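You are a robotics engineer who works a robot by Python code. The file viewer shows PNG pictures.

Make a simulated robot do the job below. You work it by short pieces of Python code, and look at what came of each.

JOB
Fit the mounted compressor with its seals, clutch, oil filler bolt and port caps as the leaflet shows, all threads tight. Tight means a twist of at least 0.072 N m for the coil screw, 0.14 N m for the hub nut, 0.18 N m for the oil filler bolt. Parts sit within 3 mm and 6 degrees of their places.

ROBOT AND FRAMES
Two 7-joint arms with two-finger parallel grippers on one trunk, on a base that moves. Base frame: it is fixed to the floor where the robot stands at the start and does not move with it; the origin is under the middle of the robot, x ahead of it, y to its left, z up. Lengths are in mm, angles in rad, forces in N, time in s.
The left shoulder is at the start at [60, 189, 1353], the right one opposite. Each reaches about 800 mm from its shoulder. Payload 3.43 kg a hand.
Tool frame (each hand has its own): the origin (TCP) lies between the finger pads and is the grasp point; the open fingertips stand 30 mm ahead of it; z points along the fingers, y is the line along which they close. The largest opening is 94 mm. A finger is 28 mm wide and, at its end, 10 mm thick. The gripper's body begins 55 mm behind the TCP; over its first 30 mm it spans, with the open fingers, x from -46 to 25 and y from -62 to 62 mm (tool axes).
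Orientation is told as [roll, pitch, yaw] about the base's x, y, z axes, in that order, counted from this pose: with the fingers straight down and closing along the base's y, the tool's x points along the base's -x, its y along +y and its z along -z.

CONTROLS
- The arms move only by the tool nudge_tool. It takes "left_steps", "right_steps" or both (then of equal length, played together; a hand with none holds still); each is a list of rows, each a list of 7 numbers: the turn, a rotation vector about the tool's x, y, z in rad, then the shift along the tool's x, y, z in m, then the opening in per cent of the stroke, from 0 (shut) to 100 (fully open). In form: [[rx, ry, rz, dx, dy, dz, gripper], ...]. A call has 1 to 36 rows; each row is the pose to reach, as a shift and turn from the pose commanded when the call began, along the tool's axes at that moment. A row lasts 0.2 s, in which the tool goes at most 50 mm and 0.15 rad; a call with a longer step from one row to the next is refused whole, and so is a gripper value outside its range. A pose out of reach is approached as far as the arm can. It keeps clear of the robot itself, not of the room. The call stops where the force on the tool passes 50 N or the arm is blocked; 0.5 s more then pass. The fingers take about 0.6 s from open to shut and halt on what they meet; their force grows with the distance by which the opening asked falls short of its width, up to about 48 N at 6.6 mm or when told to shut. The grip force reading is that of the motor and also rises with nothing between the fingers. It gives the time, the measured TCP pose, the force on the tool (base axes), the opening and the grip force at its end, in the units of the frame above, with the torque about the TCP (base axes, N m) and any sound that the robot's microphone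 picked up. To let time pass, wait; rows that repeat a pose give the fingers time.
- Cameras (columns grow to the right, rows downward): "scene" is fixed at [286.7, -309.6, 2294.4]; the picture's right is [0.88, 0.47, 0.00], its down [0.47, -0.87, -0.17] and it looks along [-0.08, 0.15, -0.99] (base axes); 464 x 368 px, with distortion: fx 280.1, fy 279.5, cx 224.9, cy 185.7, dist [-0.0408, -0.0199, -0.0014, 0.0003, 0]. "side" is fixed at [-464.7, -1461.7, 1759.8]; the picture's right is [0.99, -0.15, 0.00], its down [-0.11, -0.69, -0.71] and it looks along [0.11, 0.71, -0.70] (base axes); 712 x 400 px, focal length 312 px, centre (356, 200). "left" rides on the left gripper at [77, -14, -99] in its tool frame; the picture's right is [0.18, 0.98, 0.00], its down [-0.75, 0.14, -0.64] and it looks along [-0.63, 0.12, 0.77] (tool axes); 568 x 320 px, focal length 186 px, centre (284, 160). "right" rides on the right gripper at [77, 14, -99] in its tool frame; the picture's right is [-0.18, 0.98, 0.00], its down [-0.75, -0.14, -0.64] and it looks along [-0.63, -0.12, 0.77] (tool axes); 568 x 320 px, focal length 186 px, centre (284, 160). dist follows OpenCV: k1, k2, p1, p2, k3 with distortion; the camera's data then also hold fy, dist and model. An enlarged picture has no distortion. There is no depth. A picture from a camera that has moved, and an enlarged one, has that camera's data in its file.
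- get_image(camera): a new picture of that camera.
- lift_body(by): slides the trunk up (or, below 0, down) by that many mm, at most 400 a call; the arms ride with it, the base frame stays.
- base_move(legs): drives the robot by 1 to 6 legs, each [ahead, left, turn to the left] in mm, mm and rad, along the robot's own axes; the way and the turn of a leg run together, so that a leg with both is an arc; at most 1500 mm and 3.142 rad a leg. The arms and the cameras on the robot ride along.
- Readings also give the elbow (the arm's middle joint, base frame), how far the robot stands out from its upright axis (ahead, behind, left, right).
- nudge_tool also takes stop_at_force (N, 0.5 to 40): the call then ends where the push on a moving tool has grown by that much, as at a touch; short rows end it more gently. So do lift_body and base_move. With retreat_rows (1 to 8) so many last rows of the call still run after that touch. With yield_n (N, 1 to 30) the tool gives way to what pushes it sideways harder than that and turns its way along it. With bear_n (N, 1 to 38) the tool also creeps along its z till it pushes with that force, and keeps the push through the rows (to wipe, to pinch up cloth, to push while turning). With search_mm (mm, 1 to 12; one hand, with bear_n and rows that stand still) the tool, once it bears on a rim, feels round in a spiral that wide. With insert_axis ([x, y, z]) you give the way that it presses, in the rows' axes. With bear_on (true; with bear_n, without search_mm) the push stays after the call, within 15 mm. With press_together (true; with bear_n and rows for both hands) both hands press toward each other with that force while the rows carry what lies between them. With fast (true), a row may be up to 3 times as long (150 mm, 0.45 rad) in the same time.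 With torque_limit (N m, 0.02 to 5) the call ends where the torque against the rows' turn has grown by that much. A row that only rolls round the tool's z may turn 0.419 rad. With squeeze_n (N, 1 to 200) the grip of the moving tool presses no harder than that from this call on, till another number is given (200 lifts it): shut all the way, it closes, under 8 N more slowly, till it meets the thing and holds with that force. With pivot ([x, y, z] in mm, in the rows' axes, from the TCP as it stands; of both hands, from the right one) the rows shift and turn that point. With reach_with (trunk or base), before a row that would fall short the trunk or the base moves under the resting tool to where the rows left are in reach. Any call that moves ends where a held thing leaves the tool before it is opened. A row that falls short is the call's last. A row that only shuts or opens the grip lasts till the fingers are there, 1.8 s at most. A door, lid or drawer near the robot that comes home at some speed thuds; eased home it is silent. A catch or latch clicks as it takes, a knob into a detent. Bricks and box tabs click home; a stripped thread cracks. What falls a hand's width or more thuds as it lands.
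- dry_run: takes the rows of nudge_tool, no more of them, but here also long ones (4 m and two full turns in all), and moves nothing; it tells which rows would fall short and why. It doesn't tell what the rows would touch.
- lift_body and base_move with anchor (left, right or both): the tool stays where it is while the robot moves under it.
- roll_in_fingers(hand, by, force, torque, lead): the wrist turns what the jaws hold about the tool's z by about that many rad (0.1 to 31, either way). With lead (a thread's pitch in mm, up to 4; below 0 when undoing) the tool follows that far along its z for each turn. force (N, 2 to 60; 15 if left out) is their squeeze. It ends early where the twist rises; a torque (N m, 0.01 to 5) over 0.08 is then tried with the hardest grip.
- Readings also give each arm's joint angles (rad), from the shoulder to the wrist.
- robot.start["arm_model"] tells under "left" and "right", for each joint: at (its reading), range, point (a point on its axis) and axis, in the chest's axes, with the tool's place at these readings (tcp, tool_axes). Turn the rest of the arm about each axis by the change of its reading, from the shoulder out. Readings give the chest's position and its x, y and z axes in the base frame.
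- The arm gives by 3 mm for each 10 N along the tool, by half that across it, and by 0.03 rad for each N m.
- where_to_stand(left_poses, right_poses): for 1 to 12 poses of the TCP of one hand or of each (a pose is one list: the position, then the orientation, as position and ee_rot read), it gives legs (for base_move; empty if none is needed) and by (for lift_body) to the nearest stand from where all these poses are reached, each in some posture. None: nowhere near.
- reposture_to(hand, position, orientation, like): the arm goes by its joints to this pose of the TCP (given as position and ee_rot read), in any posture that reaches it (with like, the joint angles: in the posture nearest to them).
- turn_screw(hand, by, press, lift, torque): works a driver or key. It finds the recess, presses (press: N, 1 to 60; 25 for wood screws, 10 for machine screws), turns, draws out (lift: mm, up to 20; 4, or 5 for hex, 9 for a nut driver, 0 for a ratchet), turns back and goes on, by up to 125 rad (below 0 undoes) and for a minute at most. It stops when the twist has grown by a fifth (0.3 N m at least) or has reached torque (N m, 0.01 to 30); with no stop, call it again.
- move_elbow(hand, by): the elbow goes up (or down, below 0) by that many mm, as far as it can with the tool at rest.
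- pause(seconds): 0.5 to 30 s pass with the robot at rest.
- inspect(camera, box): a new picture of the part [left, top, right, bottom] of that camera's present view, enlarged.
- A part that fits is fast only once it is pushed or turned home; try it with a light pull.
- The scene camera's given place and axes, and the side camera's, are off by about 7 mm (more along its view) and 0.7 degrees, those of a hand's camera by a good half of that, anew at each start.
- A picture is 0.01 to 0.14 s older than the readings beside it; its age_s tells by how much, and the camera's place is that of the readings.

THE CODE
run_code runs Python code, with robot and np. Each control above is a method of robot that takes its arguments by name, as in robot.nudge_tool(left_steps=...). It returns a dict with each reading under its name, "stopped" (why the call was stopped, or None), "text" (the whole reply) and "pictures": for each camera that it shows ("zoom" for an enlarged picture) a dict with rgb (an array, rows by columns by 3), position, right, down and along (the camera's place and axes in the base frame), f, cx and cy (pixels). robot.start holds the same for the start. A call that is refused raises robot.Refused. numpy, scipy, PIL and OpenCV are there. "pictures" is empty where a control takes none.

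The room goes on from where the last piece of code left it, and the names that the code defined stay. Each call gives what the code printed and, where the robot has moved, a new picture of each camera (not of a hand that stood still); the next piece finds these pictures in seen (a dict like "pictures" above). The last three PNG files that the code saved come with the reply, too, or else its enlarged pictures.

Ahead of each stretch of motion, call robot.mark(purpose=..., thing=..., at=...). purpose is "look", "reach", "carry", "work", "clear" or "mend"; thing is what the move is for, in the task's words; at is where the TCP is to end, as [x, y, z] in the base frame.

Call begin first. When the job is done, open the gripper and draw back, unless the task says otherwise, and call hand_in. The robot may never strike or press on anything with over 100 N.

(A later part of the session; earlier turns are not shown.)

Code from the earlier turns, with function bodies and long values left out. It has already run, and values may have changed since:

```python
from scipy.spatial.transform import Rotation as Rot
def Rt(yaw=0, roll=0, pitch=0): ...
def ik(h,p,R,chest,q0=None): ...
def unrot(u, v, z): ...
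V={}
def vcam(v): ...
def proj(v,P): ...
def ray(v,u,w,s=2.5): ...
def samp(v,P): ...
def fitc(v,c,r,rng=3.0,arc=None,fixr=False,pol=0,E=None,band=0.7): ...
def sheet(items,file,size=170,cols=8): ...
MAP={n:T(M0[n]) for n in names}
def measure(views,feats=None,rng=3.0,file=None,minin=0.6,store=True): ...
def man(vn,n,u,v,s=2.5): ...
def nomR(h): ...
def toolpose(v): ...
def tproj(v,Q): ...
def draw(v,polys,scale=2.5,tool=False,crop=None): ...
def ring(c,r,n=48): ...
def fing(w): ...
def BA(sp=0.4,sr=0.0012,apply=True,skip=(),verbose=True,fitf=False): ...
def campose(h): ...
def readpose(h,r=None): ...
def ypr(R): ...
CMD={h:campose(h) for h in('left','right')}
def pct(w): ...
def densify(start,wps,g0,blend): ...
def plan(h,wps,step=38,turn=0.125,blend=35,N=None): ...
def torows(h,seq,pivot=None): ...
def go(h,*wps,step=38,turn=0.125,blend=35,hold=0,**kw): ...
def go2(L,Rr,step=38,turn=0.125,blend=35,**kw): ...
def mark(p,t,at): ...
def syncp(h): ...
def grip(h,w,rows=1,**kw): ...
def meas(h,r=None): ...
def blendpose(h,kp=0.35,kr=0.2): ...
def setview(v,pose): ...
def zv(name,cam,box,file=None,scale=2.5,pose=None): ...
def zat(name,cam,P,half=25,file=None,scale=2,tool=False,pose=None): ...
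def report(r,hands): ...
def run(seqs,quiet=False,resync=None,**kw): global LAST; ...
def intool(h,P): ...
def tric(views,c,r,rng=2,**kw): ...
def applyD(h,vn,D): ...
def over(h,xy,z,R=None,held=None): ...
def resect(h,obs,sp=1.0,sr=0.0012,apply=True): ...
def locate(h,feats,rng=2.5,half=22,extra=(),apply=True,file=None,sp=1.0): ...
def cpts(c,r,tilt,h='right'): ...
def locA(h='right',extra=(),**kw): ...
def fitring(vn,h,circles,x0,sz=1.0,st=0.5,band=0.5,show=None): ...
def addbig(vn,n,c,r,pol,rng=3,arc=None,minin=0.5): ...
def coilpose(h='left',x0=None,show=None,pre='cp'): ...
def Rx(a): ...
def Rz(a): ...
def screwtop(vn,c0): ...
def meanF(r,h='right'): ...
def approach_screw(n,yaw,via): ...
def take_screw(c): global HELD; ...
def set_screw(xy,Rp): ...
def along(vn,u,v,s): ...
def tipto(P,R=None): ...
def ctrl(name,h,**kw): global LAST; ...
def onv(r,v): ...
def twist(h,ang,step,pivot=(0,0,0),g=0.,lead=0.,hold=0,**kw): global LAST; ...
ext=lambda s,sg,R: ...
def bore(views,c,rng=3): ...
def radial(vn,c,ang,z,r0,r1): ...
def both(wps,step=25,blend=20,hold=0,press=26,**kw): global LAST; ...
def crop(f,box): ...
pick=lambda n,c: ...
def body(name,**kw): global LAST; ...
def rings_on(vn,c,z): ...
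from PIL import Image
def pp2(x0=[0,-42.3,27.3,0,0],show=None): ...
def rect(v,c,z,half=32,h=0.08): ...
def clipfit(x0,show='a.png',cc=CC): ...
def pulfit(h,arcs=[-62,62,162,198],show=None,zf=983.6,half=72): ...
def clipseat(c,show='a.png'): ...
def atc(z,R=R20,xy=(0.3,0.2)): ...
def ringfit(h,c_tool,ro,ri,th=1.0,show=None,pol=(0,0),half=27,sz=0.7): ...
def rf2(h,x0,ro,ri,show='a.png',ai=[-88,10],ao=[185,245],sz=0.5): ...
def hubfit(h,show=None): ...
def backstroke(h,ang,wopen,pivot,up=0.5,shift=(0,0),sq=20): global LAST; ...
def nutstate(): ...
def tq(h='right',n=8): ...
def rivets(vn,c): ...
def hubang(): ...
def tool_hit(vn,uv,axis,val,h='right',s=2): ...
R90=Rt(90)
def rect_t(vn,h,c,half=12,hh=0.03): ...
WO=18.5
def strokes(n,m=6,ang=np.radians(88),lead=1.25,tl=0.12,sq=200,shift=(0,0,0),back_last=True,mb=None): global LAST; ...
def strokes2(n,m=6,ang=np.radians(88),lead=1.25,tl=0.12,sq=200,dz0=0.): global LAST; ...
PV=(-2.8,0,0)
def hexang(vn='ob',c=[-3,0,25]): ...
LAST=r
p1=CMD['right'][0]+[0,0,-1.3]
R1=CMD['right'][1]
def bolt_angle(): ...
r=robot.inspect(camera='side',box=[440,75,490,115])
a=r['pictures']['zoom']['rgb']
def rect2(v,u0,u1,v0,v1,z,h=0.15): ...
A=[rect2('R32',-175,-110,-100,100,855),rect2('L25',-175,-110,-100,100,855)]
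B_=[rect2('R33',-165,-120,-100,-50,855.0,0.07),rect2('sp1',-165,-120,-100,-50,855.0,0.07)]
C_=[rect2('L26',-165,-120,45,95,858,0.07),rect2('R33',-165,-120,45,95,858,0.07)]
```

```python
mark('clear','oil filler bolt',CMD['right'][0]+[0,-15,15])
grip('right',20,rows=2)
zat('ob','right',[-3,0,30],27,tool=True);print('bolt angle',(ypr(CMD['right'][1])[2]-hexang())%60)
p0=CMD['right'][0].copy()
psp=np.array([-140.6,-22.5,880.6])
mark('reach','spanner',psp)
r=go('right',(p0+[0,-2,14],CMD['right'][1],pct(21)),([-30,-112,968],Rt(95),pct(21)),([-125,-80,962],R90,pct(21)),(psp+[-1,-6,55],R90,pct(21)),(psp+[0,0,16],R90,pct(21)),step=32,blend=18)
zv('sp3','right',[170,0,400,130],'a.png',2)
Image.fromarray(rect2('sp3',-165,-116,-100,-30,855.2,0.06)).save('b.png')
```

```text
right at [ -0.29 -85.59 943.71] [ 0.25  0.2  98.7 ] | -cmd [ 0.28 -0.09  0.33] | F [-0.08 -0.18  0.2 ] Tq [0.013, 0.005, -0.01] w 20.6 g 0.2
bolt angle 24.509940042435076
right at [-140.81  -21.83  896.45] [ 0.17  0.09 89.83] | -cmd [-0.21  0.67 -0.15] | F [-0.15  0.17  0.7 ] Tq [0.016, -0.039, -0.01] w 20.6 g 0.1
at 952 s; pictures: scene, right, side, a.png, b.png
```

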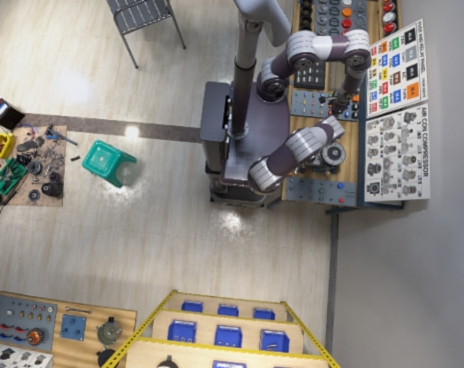

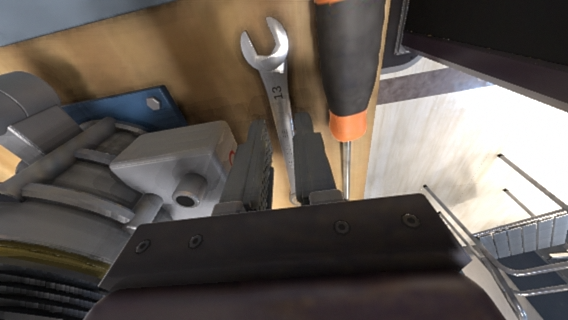

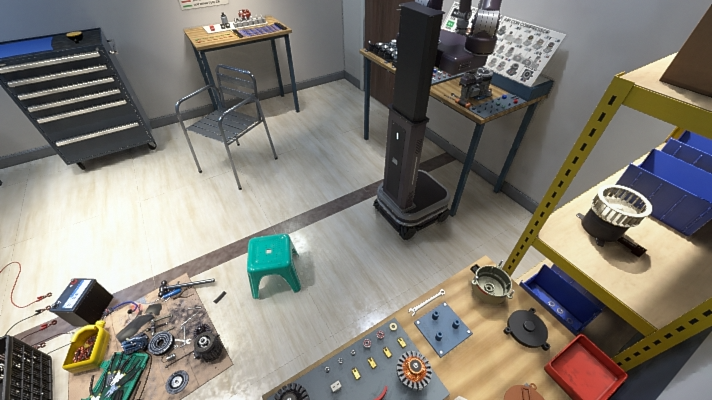

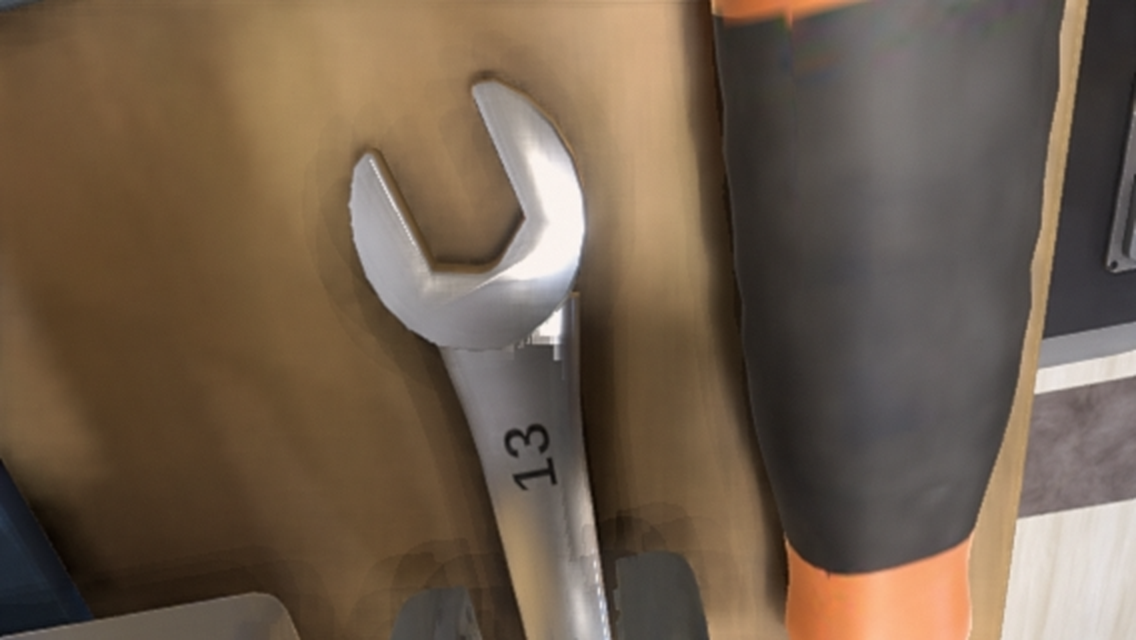

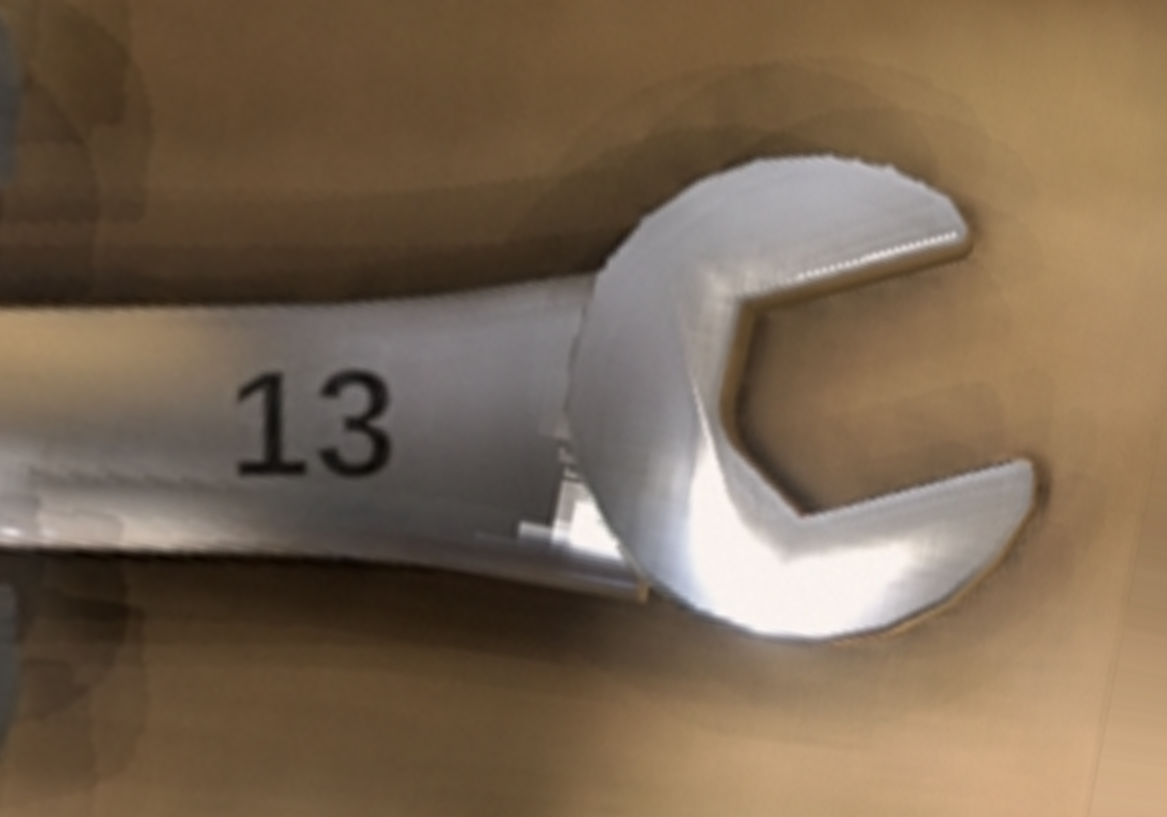

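```python
psp=np.array([-141.5,-22.5,880.3])
r=run({'right':[(psp+[0,0,d],R90,pct(22)) for d in [12,7.5,4,2.2,1.2,0.4,-0.4,-1.2,-2,-2.8]]},stop_at_force=3)
p1=CMD['right'][0]+[0,0,0.2];R1=CMD['right'][1];SPZ=p1.copy()
r=run({'right':[(p1,R1,0.)]*3},squeeze_n=200)
zv('sp3','right',[170,0,400,130],'a.png',2)
def rect_tool(vn,x0,x1,y0,y1,z,h=0.06):
    Xs=np.arange(x1,x0,-h);Ys=np.arange(y0,y1,h);Y,X=np.meshgrid(Ys,Xs)
    p_,R_=toolpose(V[vn]);im,uv=samp(V[vn],p_+np.stack([X,Y,np.full_like(X,z)],-1)@R_.T);return np.clip(im,0,255).astype(np.uint8)
Image.fromarray(rect_tool('sp3',30,78,-24,24,25.2)).save('b.png')
```

```text
right at [-141.42  -22.17  880.85] [ 0.21  0.12 89.78] | -cmd [0.08 0.33 3.35] | F [ 0.83  0.41 -0.5 ] Tq [-0.017, -0.015, 0.02] w 22.5 g 0.1
NOTE stopped in row 9 (right hand): the force on the tool changed by as much as was asked; the commanded pose now lies on the row's line, as far along as the tool got ["stopped in row 9 (right hand): the force on the tool changed by as much as was asked; the commanded pose now lies on the row's line, as far along as the tool got"]
right at [-141.13  -21.9   879.79] [ 0.26  0.25 89.89] | -cmd [ 0.29  0.27 -1.26] | F [0.86 0.5  0.1 ] Tq [-0.025, 0.043, 0.01] w 13.1 g 48.3
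at 955 s; pictures: scene, right, side, a.png, b.png
```

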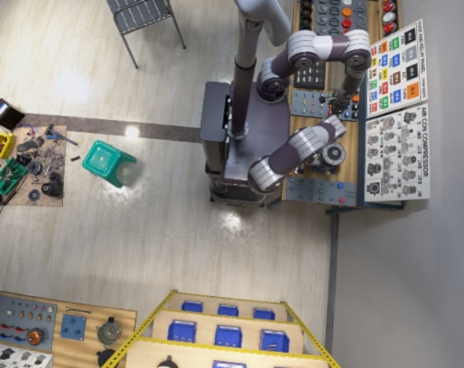

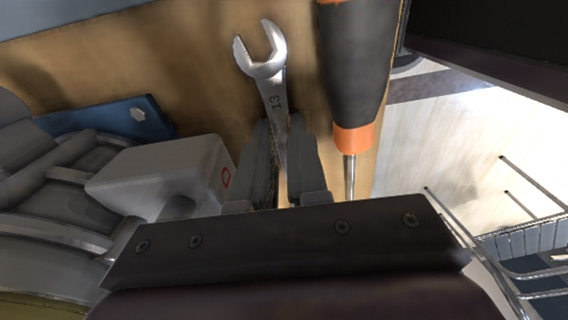

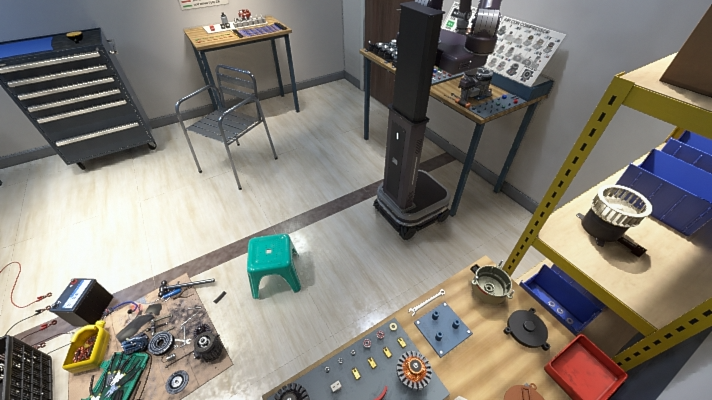

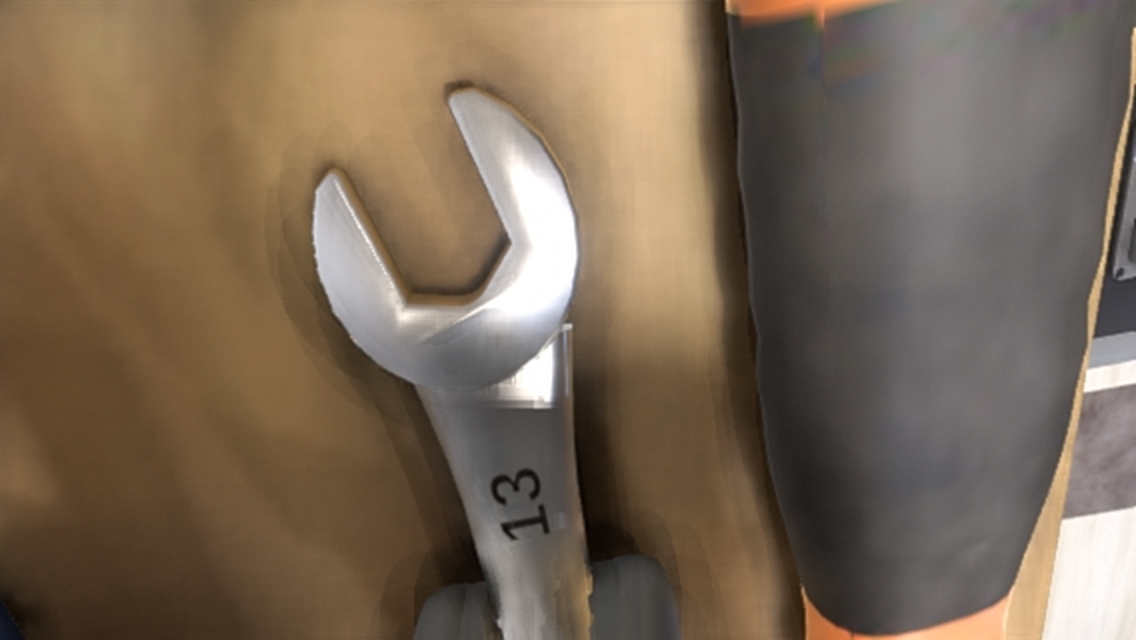

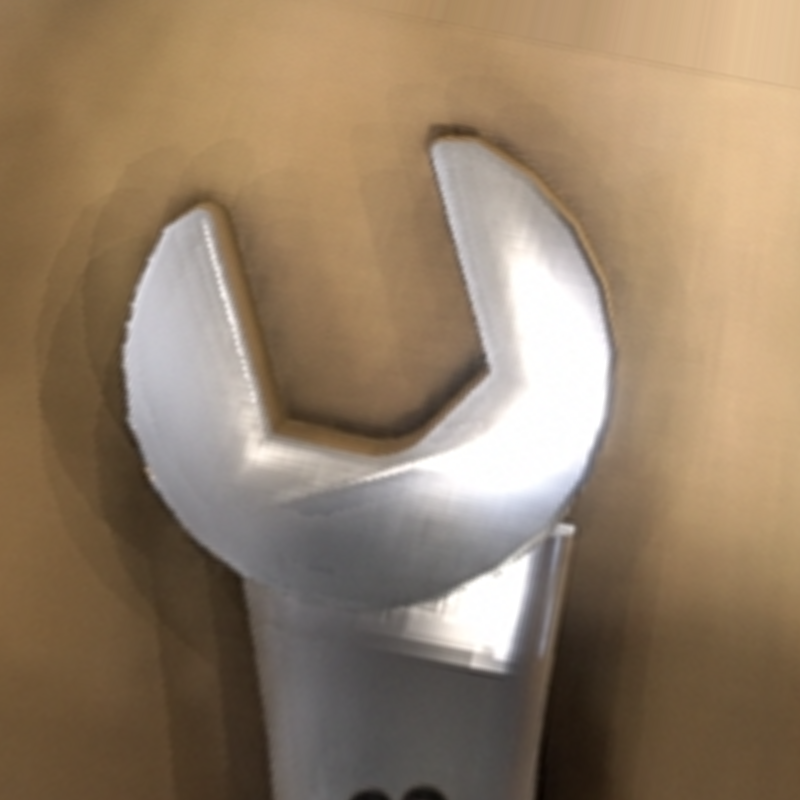

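```python
from PIL import Image
a=robot.get_image(camera='right')['pictures']['right']['rgb']
b=robot.get_image(camera='left')['pictures']['left']['rgb']
Image.fromarray(np.vstack([a,b])).resize((1136,1280),Image.LANCZOS).save('a.png')
print(MAP)
p=dict(robot.get_image(camera='scene')['pictures']['scene']);p['cam']='scene'
try:
    print(proj(p,[0,-80,910]))
except Exception as e: print(e)
z=zv('sc0','scene',[170,60,330,187],'b.png',2)
```

```text
{'oil': array([ -0.8 , -82.47, 908.48]), 'shaft': array([  -0.25,    0.1 , 1011.02]), 'b1': array([-57.07,   0.75, 948.65]), 'b2': array([ 18.9 ,  53.75, 948.84]), 'b3': array([ 18.64, -52.61, 948.67]), 'pin': array([ 55.85,   0.23, 955.13]), 'pS': array([-86.5 ,  23.86, 924.06]), 'pD': array([-86.65, -23.15, 924.05]), 'bolt1': array([-53.76, -58.18, 860.12]), 'nut': array([ -11.98, -129.15,  870.7 ]), 'cu': array([  26.95, -126.44,  856.65]), 'wash': array([  40.96, -172.81,  856.61]), 'seal': array([  75.88, -177.98,  861.11]), 'obolt': array([  40.49, -209.13,  873.41]), 'blue': array([  85.05, -132.61,  870.47]), 'red': array([  93.64, -209.34,  870.59]), 'oS': array([ -12.13, -169.08,  866.66]), 'oD': array([ -12.02, -209.13,  866.39]), 'felt': array([-171.15, -168.72,  868.81]), 'shim1': array([-166.09, -198.4 ,  856.35]), 'shim2': array([ -79.02, -149.76,  855.87]), 'peg0': array([-171.34, -129.04,  866.13]), 's1': array([-118.06, -129.09,  870.08]), 's2': array([-117.97, -168.87,  870.56]), 's3': array([-117.85, -208.54,  870.  ]), 'matc': array([-195.44, -231.29,  852.78]), 'hub': array([120.51, 150.01, 867.62]), 'ear1': array([-66.46, 151.01, 851.1 ]), 'ear3': array([  8.99,  97.87, 850.52]), 'coil': array([-10.02, 150.79, 875.57]), 'ring': array([-140.44,   72.29,  858.01]), 'sdhole': array([-196.06,  -90.48,  880.37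]), 'sdtip': array([-190.2 ,   98.19,  854.24]), 'pulley': array([-145.88,  148.75,  875.98]), 'clip': array([ 148.3, -172.3,  865.2]), 'peg1': array([ -65.22, -128.93,  866.21]), 'peg4': array([  40.81, -129.6 ,  866.27]), 'coilin': array([ -9.98, 150.8 , 875.49]), 'coilO0': array([ 36.26, 150.75, 875.61]), 'coilO1': array([-10.14, 196.99, 875.86]), 'coilO2': array([-56.31, 150.82, 875.53]), 'coilO3': array([ -9.97, 104.48, 875.39]), 'coilI0': array([ 24.64, 150.79, 875.49]), 'coilI1': array([ -9.93, 185.45, 875.41]), 'coilI2': array([-44.6 , 150.8 , 875.45]), 'coilI3': array([-10.01, 116.17, 875.5 ])}
[328.38 172.75]
at 955 s; pictures: a.png, b.png
```

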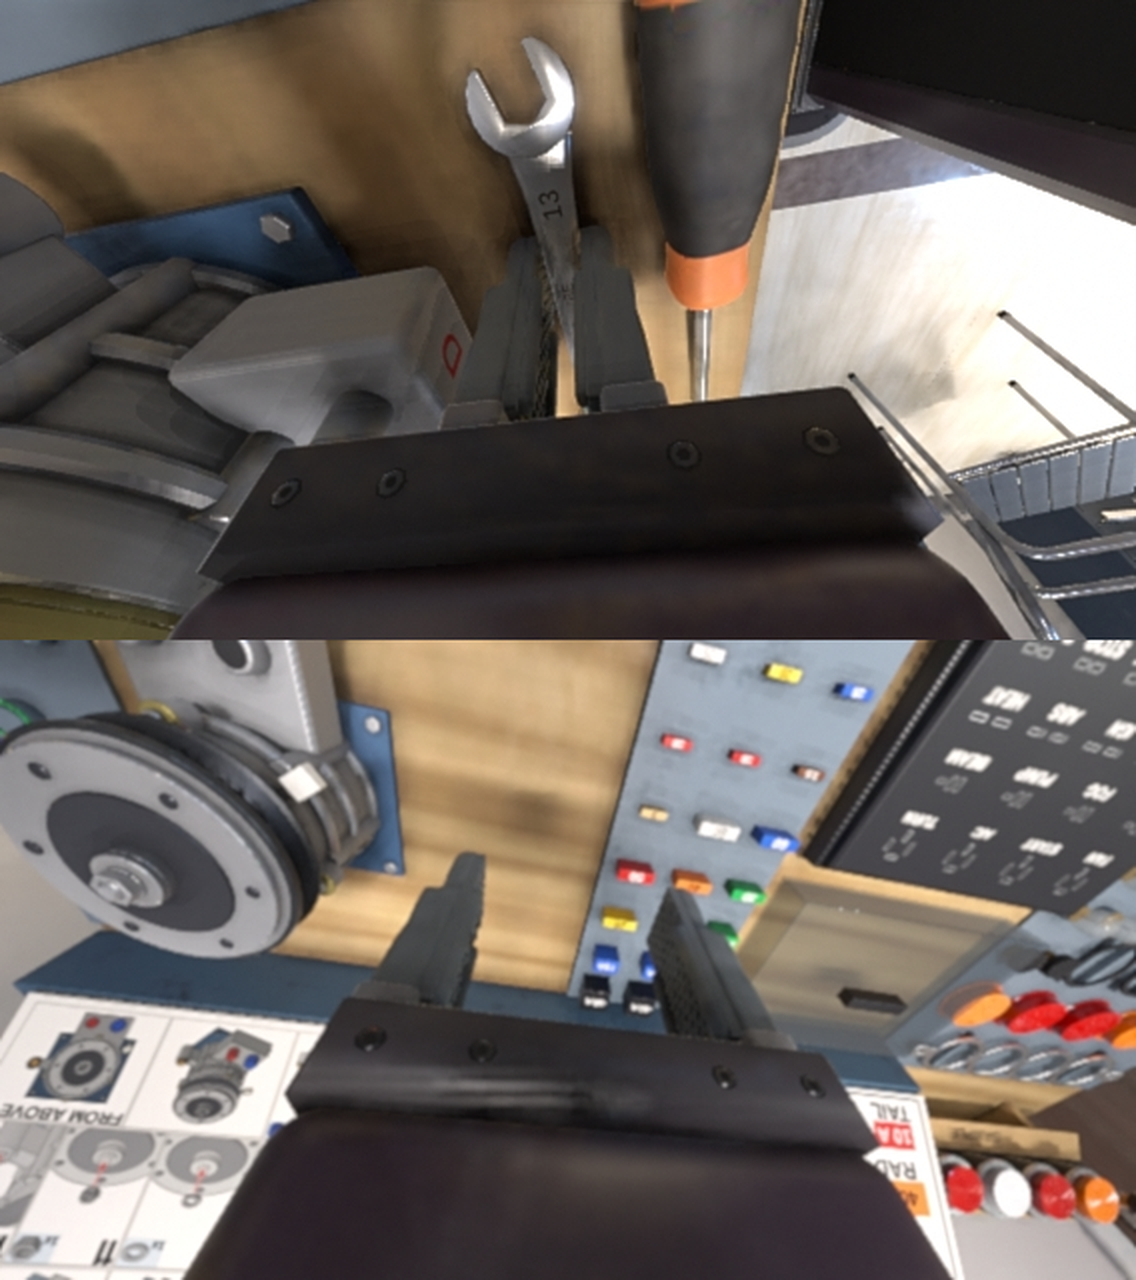

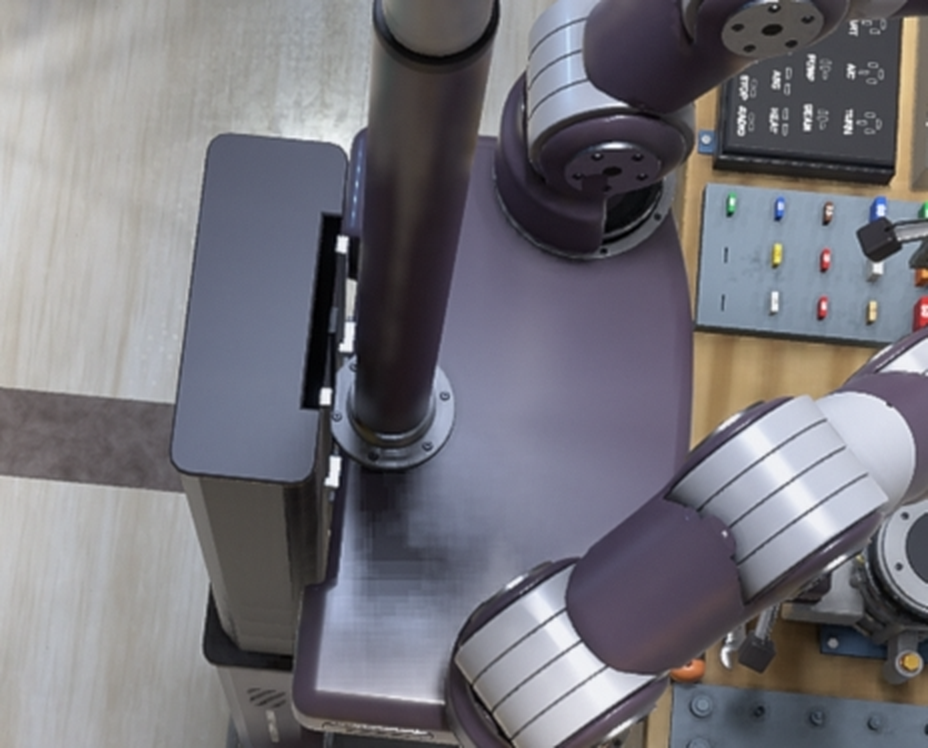

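```python
JAW=np.array([57.5,-2.2,0]);OB=np.array([-0.7,-82.5])
def spose(psi,back=0,z=943.,lat=0):
    R=Rt(psi);a=np.radians(195+psi);d=np.array([np.cos(a),np.sin(a)]);n=np.array([-d[1],d[0]])
    return np.r_[OB-(R@JAW)[:2]-back*d+lat*n,z],R
p1,R1=spose(-50.5,21,944.5);print(p1)
wps=[(np.array([-141.4,-24,945.]),Rt(90),0),(np.array([-135,-115,970.]),Rt(82),0),(np.array([-70,-175,970.]),Rt(35),0),(np.array([30,-160,962.]),Rt(-35),0),(p1,R1,0)]
s=plan('right',wps)
for p,R,g in s:
    pts=p+np.c_[np.linspace(-105,70,36),np.zeros(36),np.full(36,31)]@R.T
    print(p.round(0),ypr(R)[2].round(0),'rmin',np.hypot(*pts[:,:2].T).min().round(0),'z',pts[0,2].round(0))
print(robot.dry_run(right_steps=torows('right',s))['text'])
```

```text
[  54.67 -137.66  944.5 ]
[-141.  -23.  902.] 90.0 rmin 141.0 z 871.0
[-141.  -30.  938.] 90.0 rmin 141.0 z 907.0
[-139.  -63.  956.] 87.0 rmin 135.0 z 925.0
[-134.  -99.  965.] 83.0 rmin 122.0 z 934.0
[-125. -119.  969.] 78.0 rmin 104.0 z 938.0
[-118. -129.  970.] 70.0 rmin 89.0 z 939.0
[-109. -139.  970.] 63.0 rmin 76.0 z 939.0
[ -99. -148.  970.] 56.0 rmin 73.0 z 939.0
[ -89. -157.  970.] 49.0 rmin 80.0 z 939.0
[ -79. -163.  970.] 42.0 rmin 93.0 z 939.0
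[ -67. -168.  969.] 35.0 rmin 110.0 z 938.0
[ -58. -170.  969.] 28.0 rmin 126.0 z 938.0
[ -49. -171.  968.] 20.0 rmin 143.0 z 937.0
[ -39. -170.  968.] 13.0 rmin 157.0 z 937.0
[ -28. -169.  967.] 6.0 rmin 165.0 z 936.0
[ -18. -167.  966.] -1.0 rmin 168.0 z 935.0
[  -8. -166.  965.] -8.0 rmin 165.0 z 934.0
[   2. -164.  964.] -15.0 rmin 158.0 z 933.0
[  12. -163.  963.] -22.0 rmin 146.0 z 932.0
[  22. -161.  962.] -30.0 rmin 132.0 z 931.0
[  32. -157.  959.] -37.0 rmin 117.0 z 928.0
[  44. -147.  952.] -44.0 rmin 99.0 z 921.0
[  51. -141.  947.] -48.0 rmin 88.0 z 916.0
[  55. -138.  944.] -51.0 rmin 84.0 z 914.0
every row is in reach
at 955 s; pictures: scene, side
```

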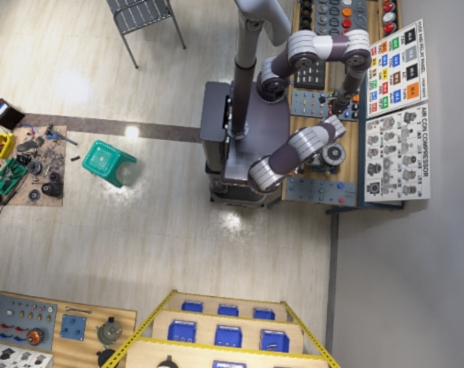

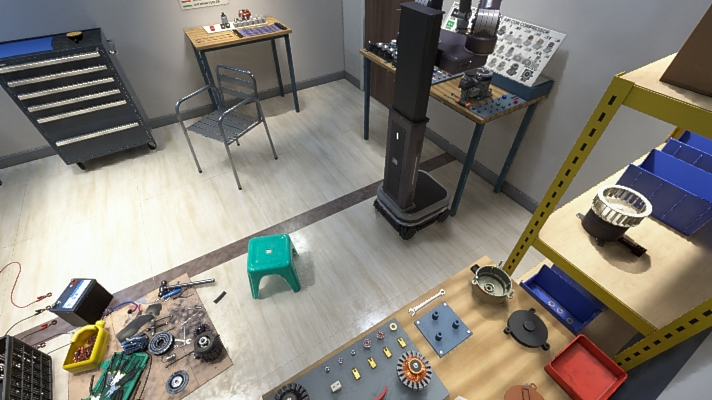

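```python
wps=[(np.array([-141.4,-24,950.]),Rt(90),0),(np.array([-135,-130,972.]),Rt(84),0),(np.array([-65,-185,972.]),Rt(33),0),(np.array([35,-163,960.]),Rt(-37),0),(p1,R1,0)]
s=plan('right',wps)
print(min(np.hypot(*(p+np.c_[np.linspace(-105,70,36),np.zeros(36),np.full(36,31)]@R.T)[:,:2].T).min() for p,R,g in s))
mark('carry','spanner to the oil filler bolt',p1)
r=go('right',*wps)
zv('sp4','right',[170,0,400,130],'a.png',2)
Image.fromarray(rect_tool('sp4',30,95,-32,32,25.2,0.08)).save('b.png')
```

```text
82.52878349728275
right at [  54.66 -137.32  943.54] [  0.34  -0.17 -50.49] | -cmd [-0.01  0.34 -0.96] | F [-0.27 -0.64  0.3 ] Tq [0.003, -0.045, 0.01] w 13.1 g 47.8
at 961 s; pictures: scene, right, side, a.png, b.png
```

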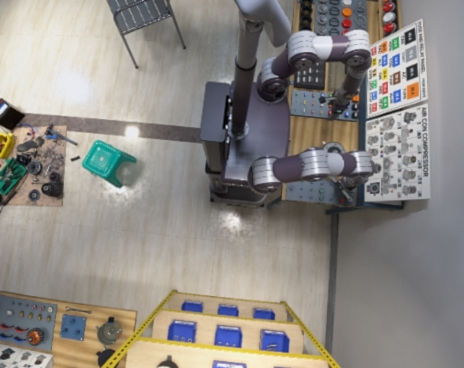

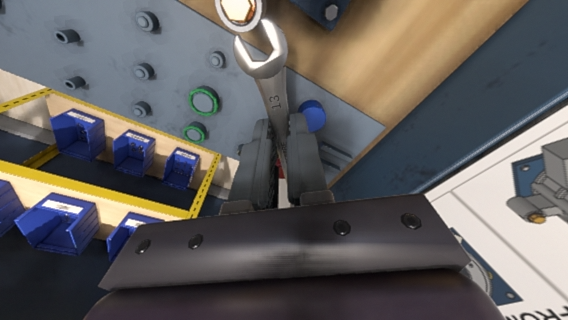

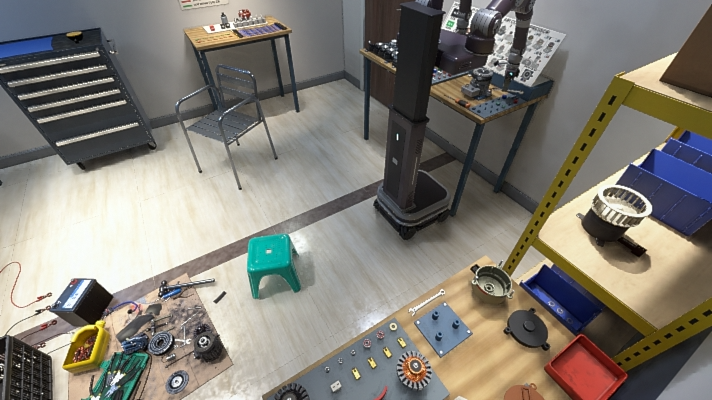

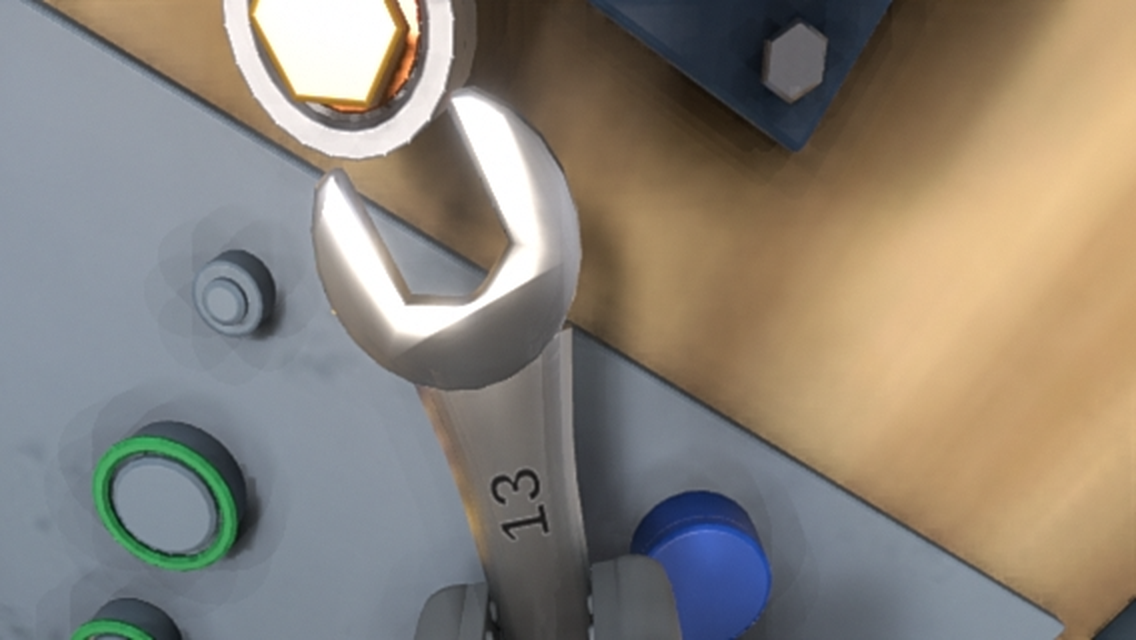

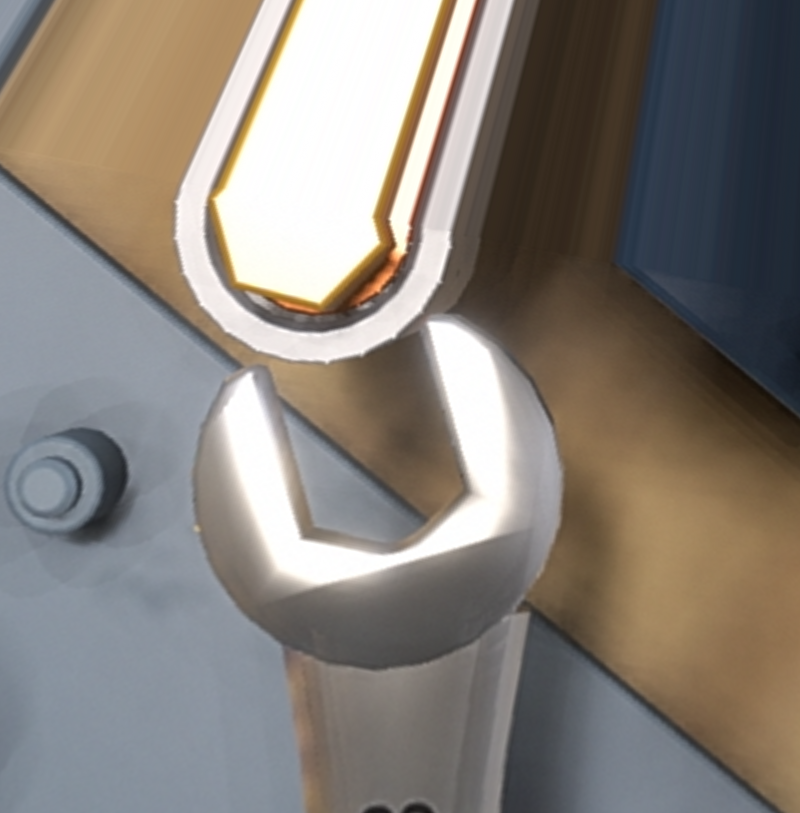

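```python
p,R=CMD['right']
a=np.radians(13.8);dA=R@np.array([np.cos(a),-np.sin(a),0]);dL=R@np.array([np.sin(a),np.cos(a),0])
q=p-1.05*dL+np.array([0,0,-0.5])
seq=[(q+dA*d,R,0) for d in [2.5,5,8,11,14,17,19.6,19.6]]
mark('work','spanner onto the oil filler bolt',seq[-1][0])
r=run({'right':seq},stop_at_force=5)
zv('sp5','right',[170,0,400,130])
Image.fromarray(rect_tool('sp5',35,80,-24,24,25.2,0.06)).save('b.png')
```

```text
right at [  49.49 -134.02  943.68] [  0.43  -0.25 -50.43] | -cmd [11.16 -7.22 -0.32] | F [ 1.09 -0.25  0.2 ] Tq [-0.003, -0.032, -0.01] w 13.1 g 47.9
NOTE stopped in row 5 (right hand): the force on the tool changed by as much as was asked; the commanded pose now lies on the row's line, as far along as the tool got ["stopped in row 5 (right hand): the force on the tool changed by as much as was asked; the commanded pose now lies on the row's line, as far along as the tool got"]
at 962 s; pictures: scene, right, side, b.png
```

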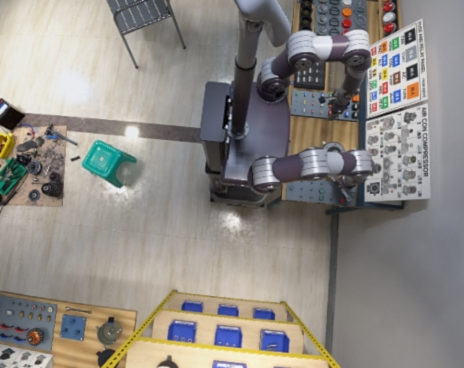

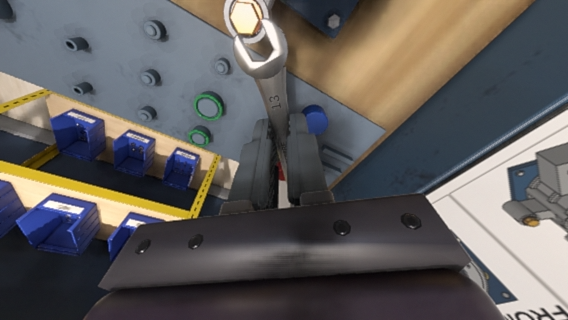

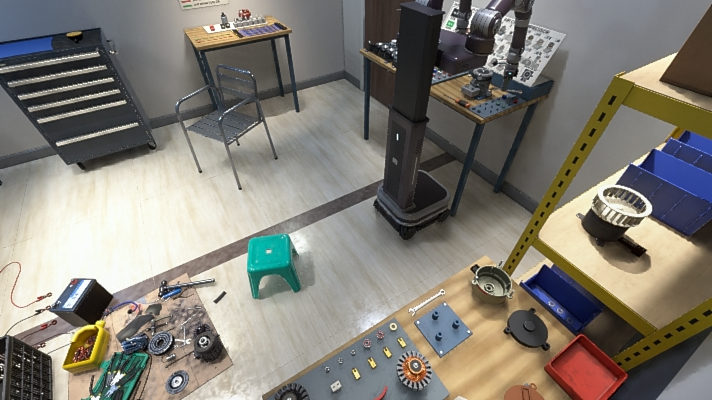

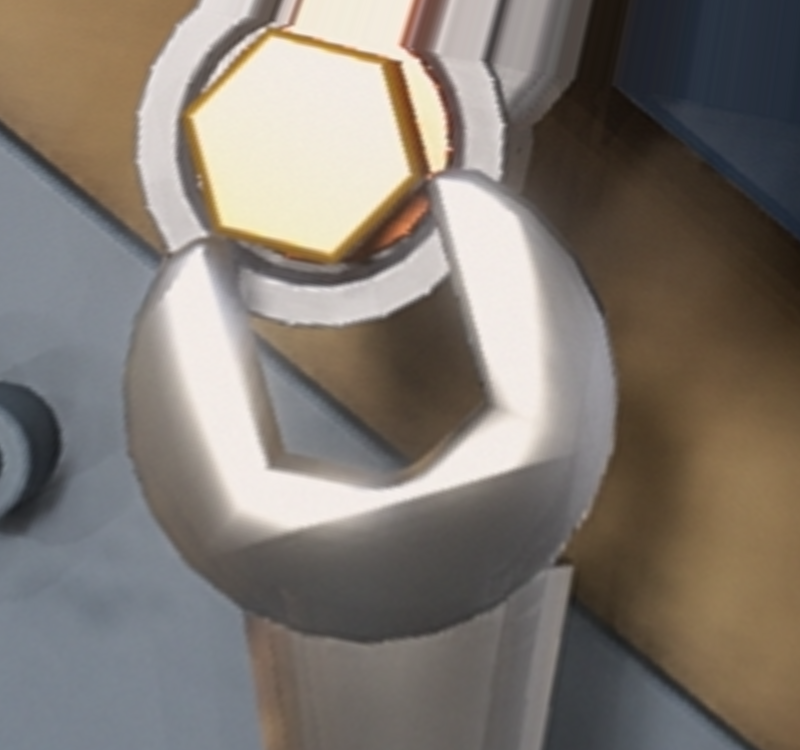

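```python
zv('sp6','right',[200,0,306,60],'a.png',2)
im=rect_tool('sp6',58,78,-16,8,25.2,0.025)
Image.fromarray(im).save('b.png')
print(CMD['right'][0],ypr(CMD['right'][1]))
print(LAST['text'])
```

```text
[  49.49 -134.02  943.68] [  0.43  -0.25 -50.43]
time: 962.3
left_position: [453.2, 425.9, 1052.4]
left_ee_rot: [-0.003, -0.006, 0.403]
left_ft_force: [1.0, -0.1, -0.1]
left_torque: [0.0, -0.05, 0.01]
left_grip_width: 69.8
left_grip_force: 0.1
left_joint angles: [0.094, 0.398, 0.848, 1.66, 0.016, 0.23, -0.103]
left_elbow: [366.1, 378.8, 1513.3]
right_position: [666.6, 157.0, 943.8]
right_ee_rot: [0.007, -0.004, -0.478]
right_ft_force: [1.1, 0.2, 0.2]
right_torque: [0.01, -0.03, -0.01]
right_grip_width: 13.1
right_grip_force: 47.9
right_joint angles: [-0.185, 1.018, 0.578, 1.203, -0.002, 0.332, 1.061]
right_elbow: [560.6, 83.7, 1393.2]
right joints allow a turn about the tool's z of: [1.92, -4.014]
trunk travel left (down, up): [-921.0, 69.0]
robot x, y, heading: [182.9, 79.0, 0.399]
stands out: [526.0, 263.0, 269.0, 265.0]
chest position: [189.2, 78.4, 1349.6]
chest axes: [[0.9225, 0.386, -0.0019], [-0.386, 0.9225, -0.0004], [0.0016, 0.0011, 1.0]]
stopped in row 5 (right hand): the force on the tool changed by as much as was asked; the commanded pose now lies on the row's line, as far along as the tool got
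at 962 s; pictures: a.png, b.png
```

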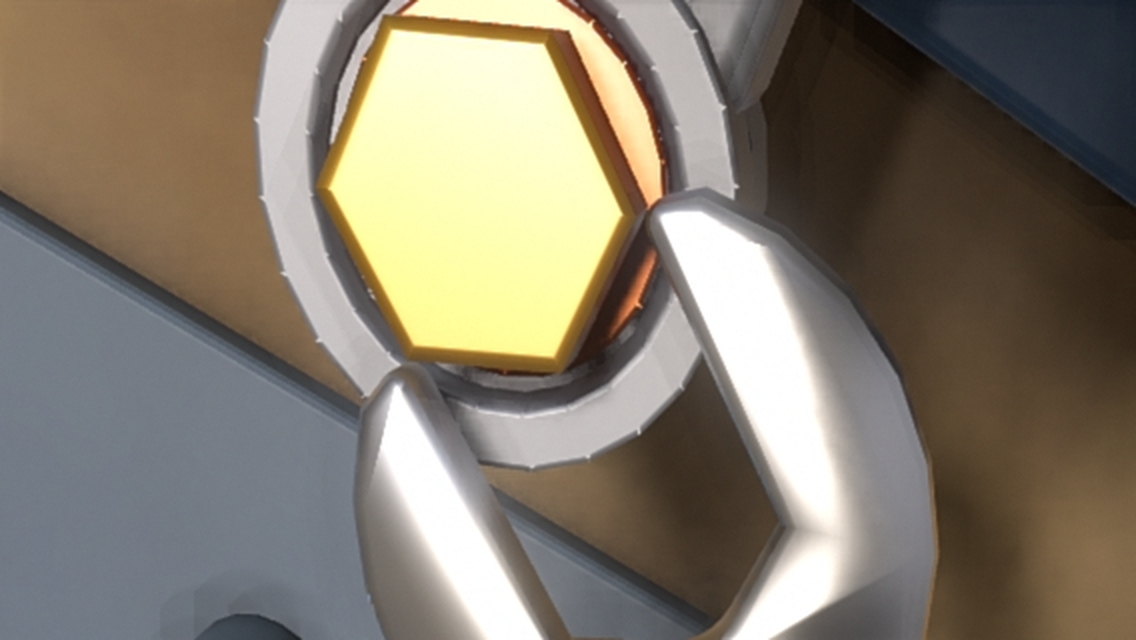

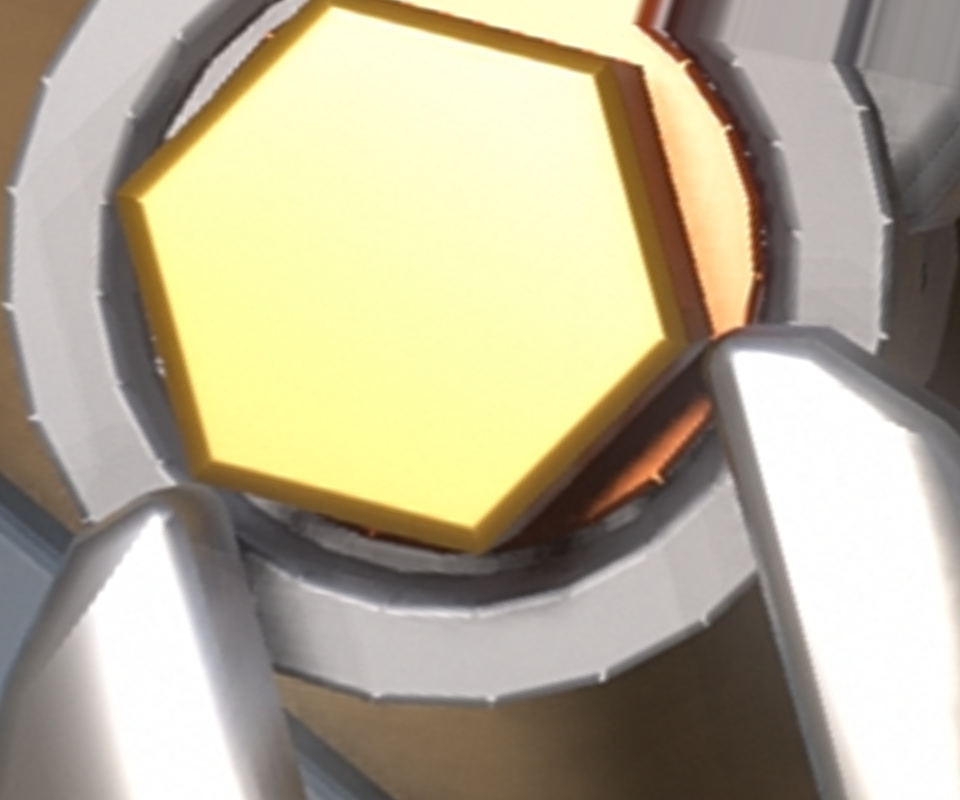

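```python
p,R=CMD['right']
a=np.radians(14.3);dA=R@np.array([np.cos(a),-np.sin(a),0]);dL=R@np.array([np.sin(a),np.cos(a),0])
q=p-0.35*dL+np.array([0,0,-0.5])
seq=[(q+dA*d,R,0) for d in [0,1,2,3,4.5,6.5,9,11.5,13.6,13.6]]
r=run({'right':seq},stop_at_force=8)
zv('sp6','right',[200,0,342,80],'a.png',2)
Image.fromarray(rect_tool('sp6',48,78,-18,14,25.2,0.035)).save('b.png')
```

```text
right at [  48.44 -134.48  942.88] [  0.62  -0.35 -50.79] | -cmd [10.15 -8.2  -0.21] | F [ 3.94  0.07 -1.  ] Tq [0.041, -0.083, -0.16] w 13.1 g 48.1
NOTE stopped in row 6 (right hand): the force on the tool changed by as much as was asked; the commanded pose now lies on the row's line, as far along as the tool got ["stopped in row 6 (right hand): the force on the tool changed by as much as was asked; the commanded pose now lies on the row's line, as far along as the tool got"]
at 964 s; pictures: scene, side, a.png, b.png
```

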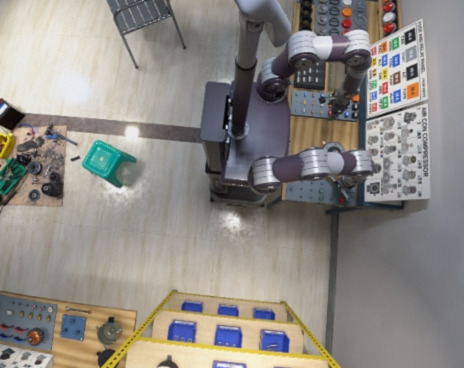

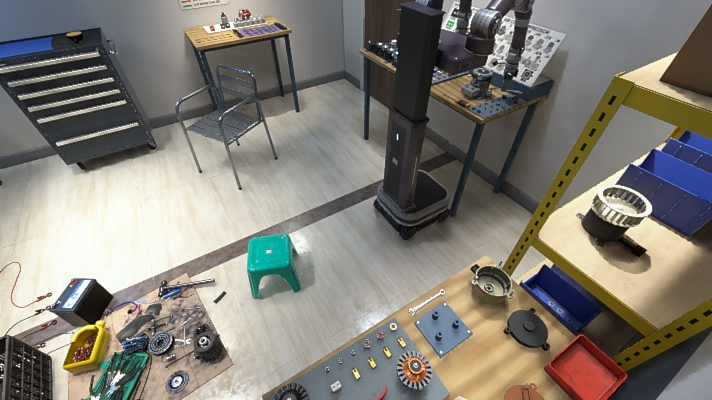

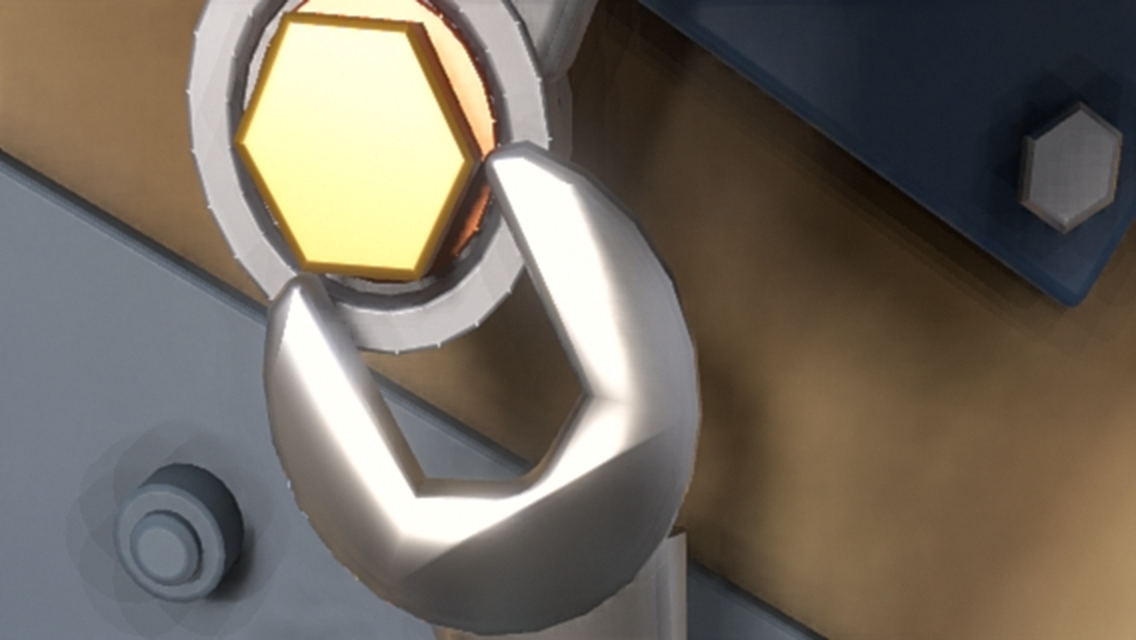

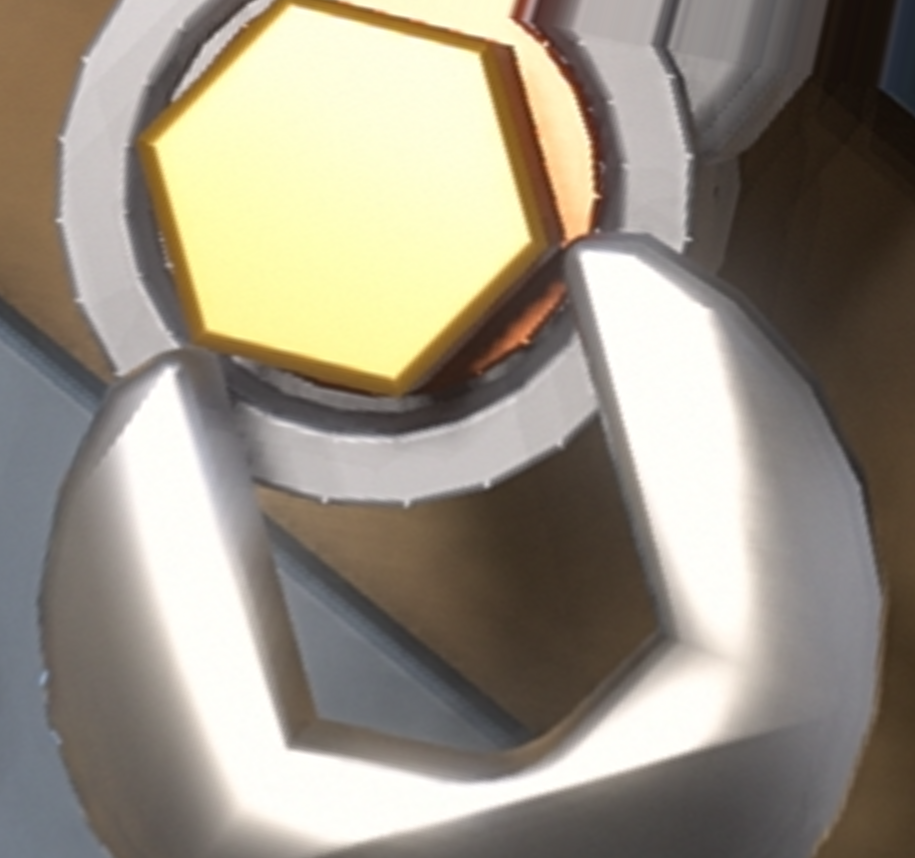

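```python
TIPM=np.array([67.8,-4.9,0])
def jseq(L,piv=TIPM,ang=14.8):
    p,R=CMD['right'];a=np.radians(ang);dA=R@np.array([np.cos(a),-np.sin(a),0]);dL=R@np.array([np.sin(a),np.cos(a),0])
    dA[2]=dL[2]=0;c=p+R@piv;out=[]
    for f,l,th,*dz in L:
        Rn=Rot.from_euler('z',th,degrees=True).as_matrix()@R
        out.append((c+f*dA+l*dL-Rn@piv+np.array([0,0,dz[0] if dz else 0]),Rn,0))
    return out
r=run({'right':jseq([(-1.8,1.2,1.5),(-1.8,1.7,5),(-0.3,1.7,5),(-0.2,1.5,5),(0.1,0.2,5),(0.6,0,5),(2.2,0,3.5),(4.5,0.3,1),(8,0.6,0),(11,0.6,0),(13,0.6,0),(13,0.6,0)])},stop_at_force=8)
zv('sp6','right',[200,0,342,80])
Image.fromarray(rect_tool('sp6',48,78,-18,14,25.2,0.035)).save('b.png')
```

```text
right at [  51.55 -130.04  943.85] [  0.63  -0.66 -47.07] | -cmd [13.27 -3.68  0.97] | F [ 2.82 -2.06  0.1 ] Tq [0.008, -0.058, -0.06] w 13.1 g 48.3
NOTE stopped in row 9 (right hand): the force on the tool changed by as much as was asked; the commanded pose now lies on the row's line, as far along as the tool got ["stopped in row 9 (right hand): the force on the tool changed by as much as was asked; the commanded pose now lies on the row's line, as far along as the tool got"]
at 966 s; pictures: scene, right, side, b.png
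```

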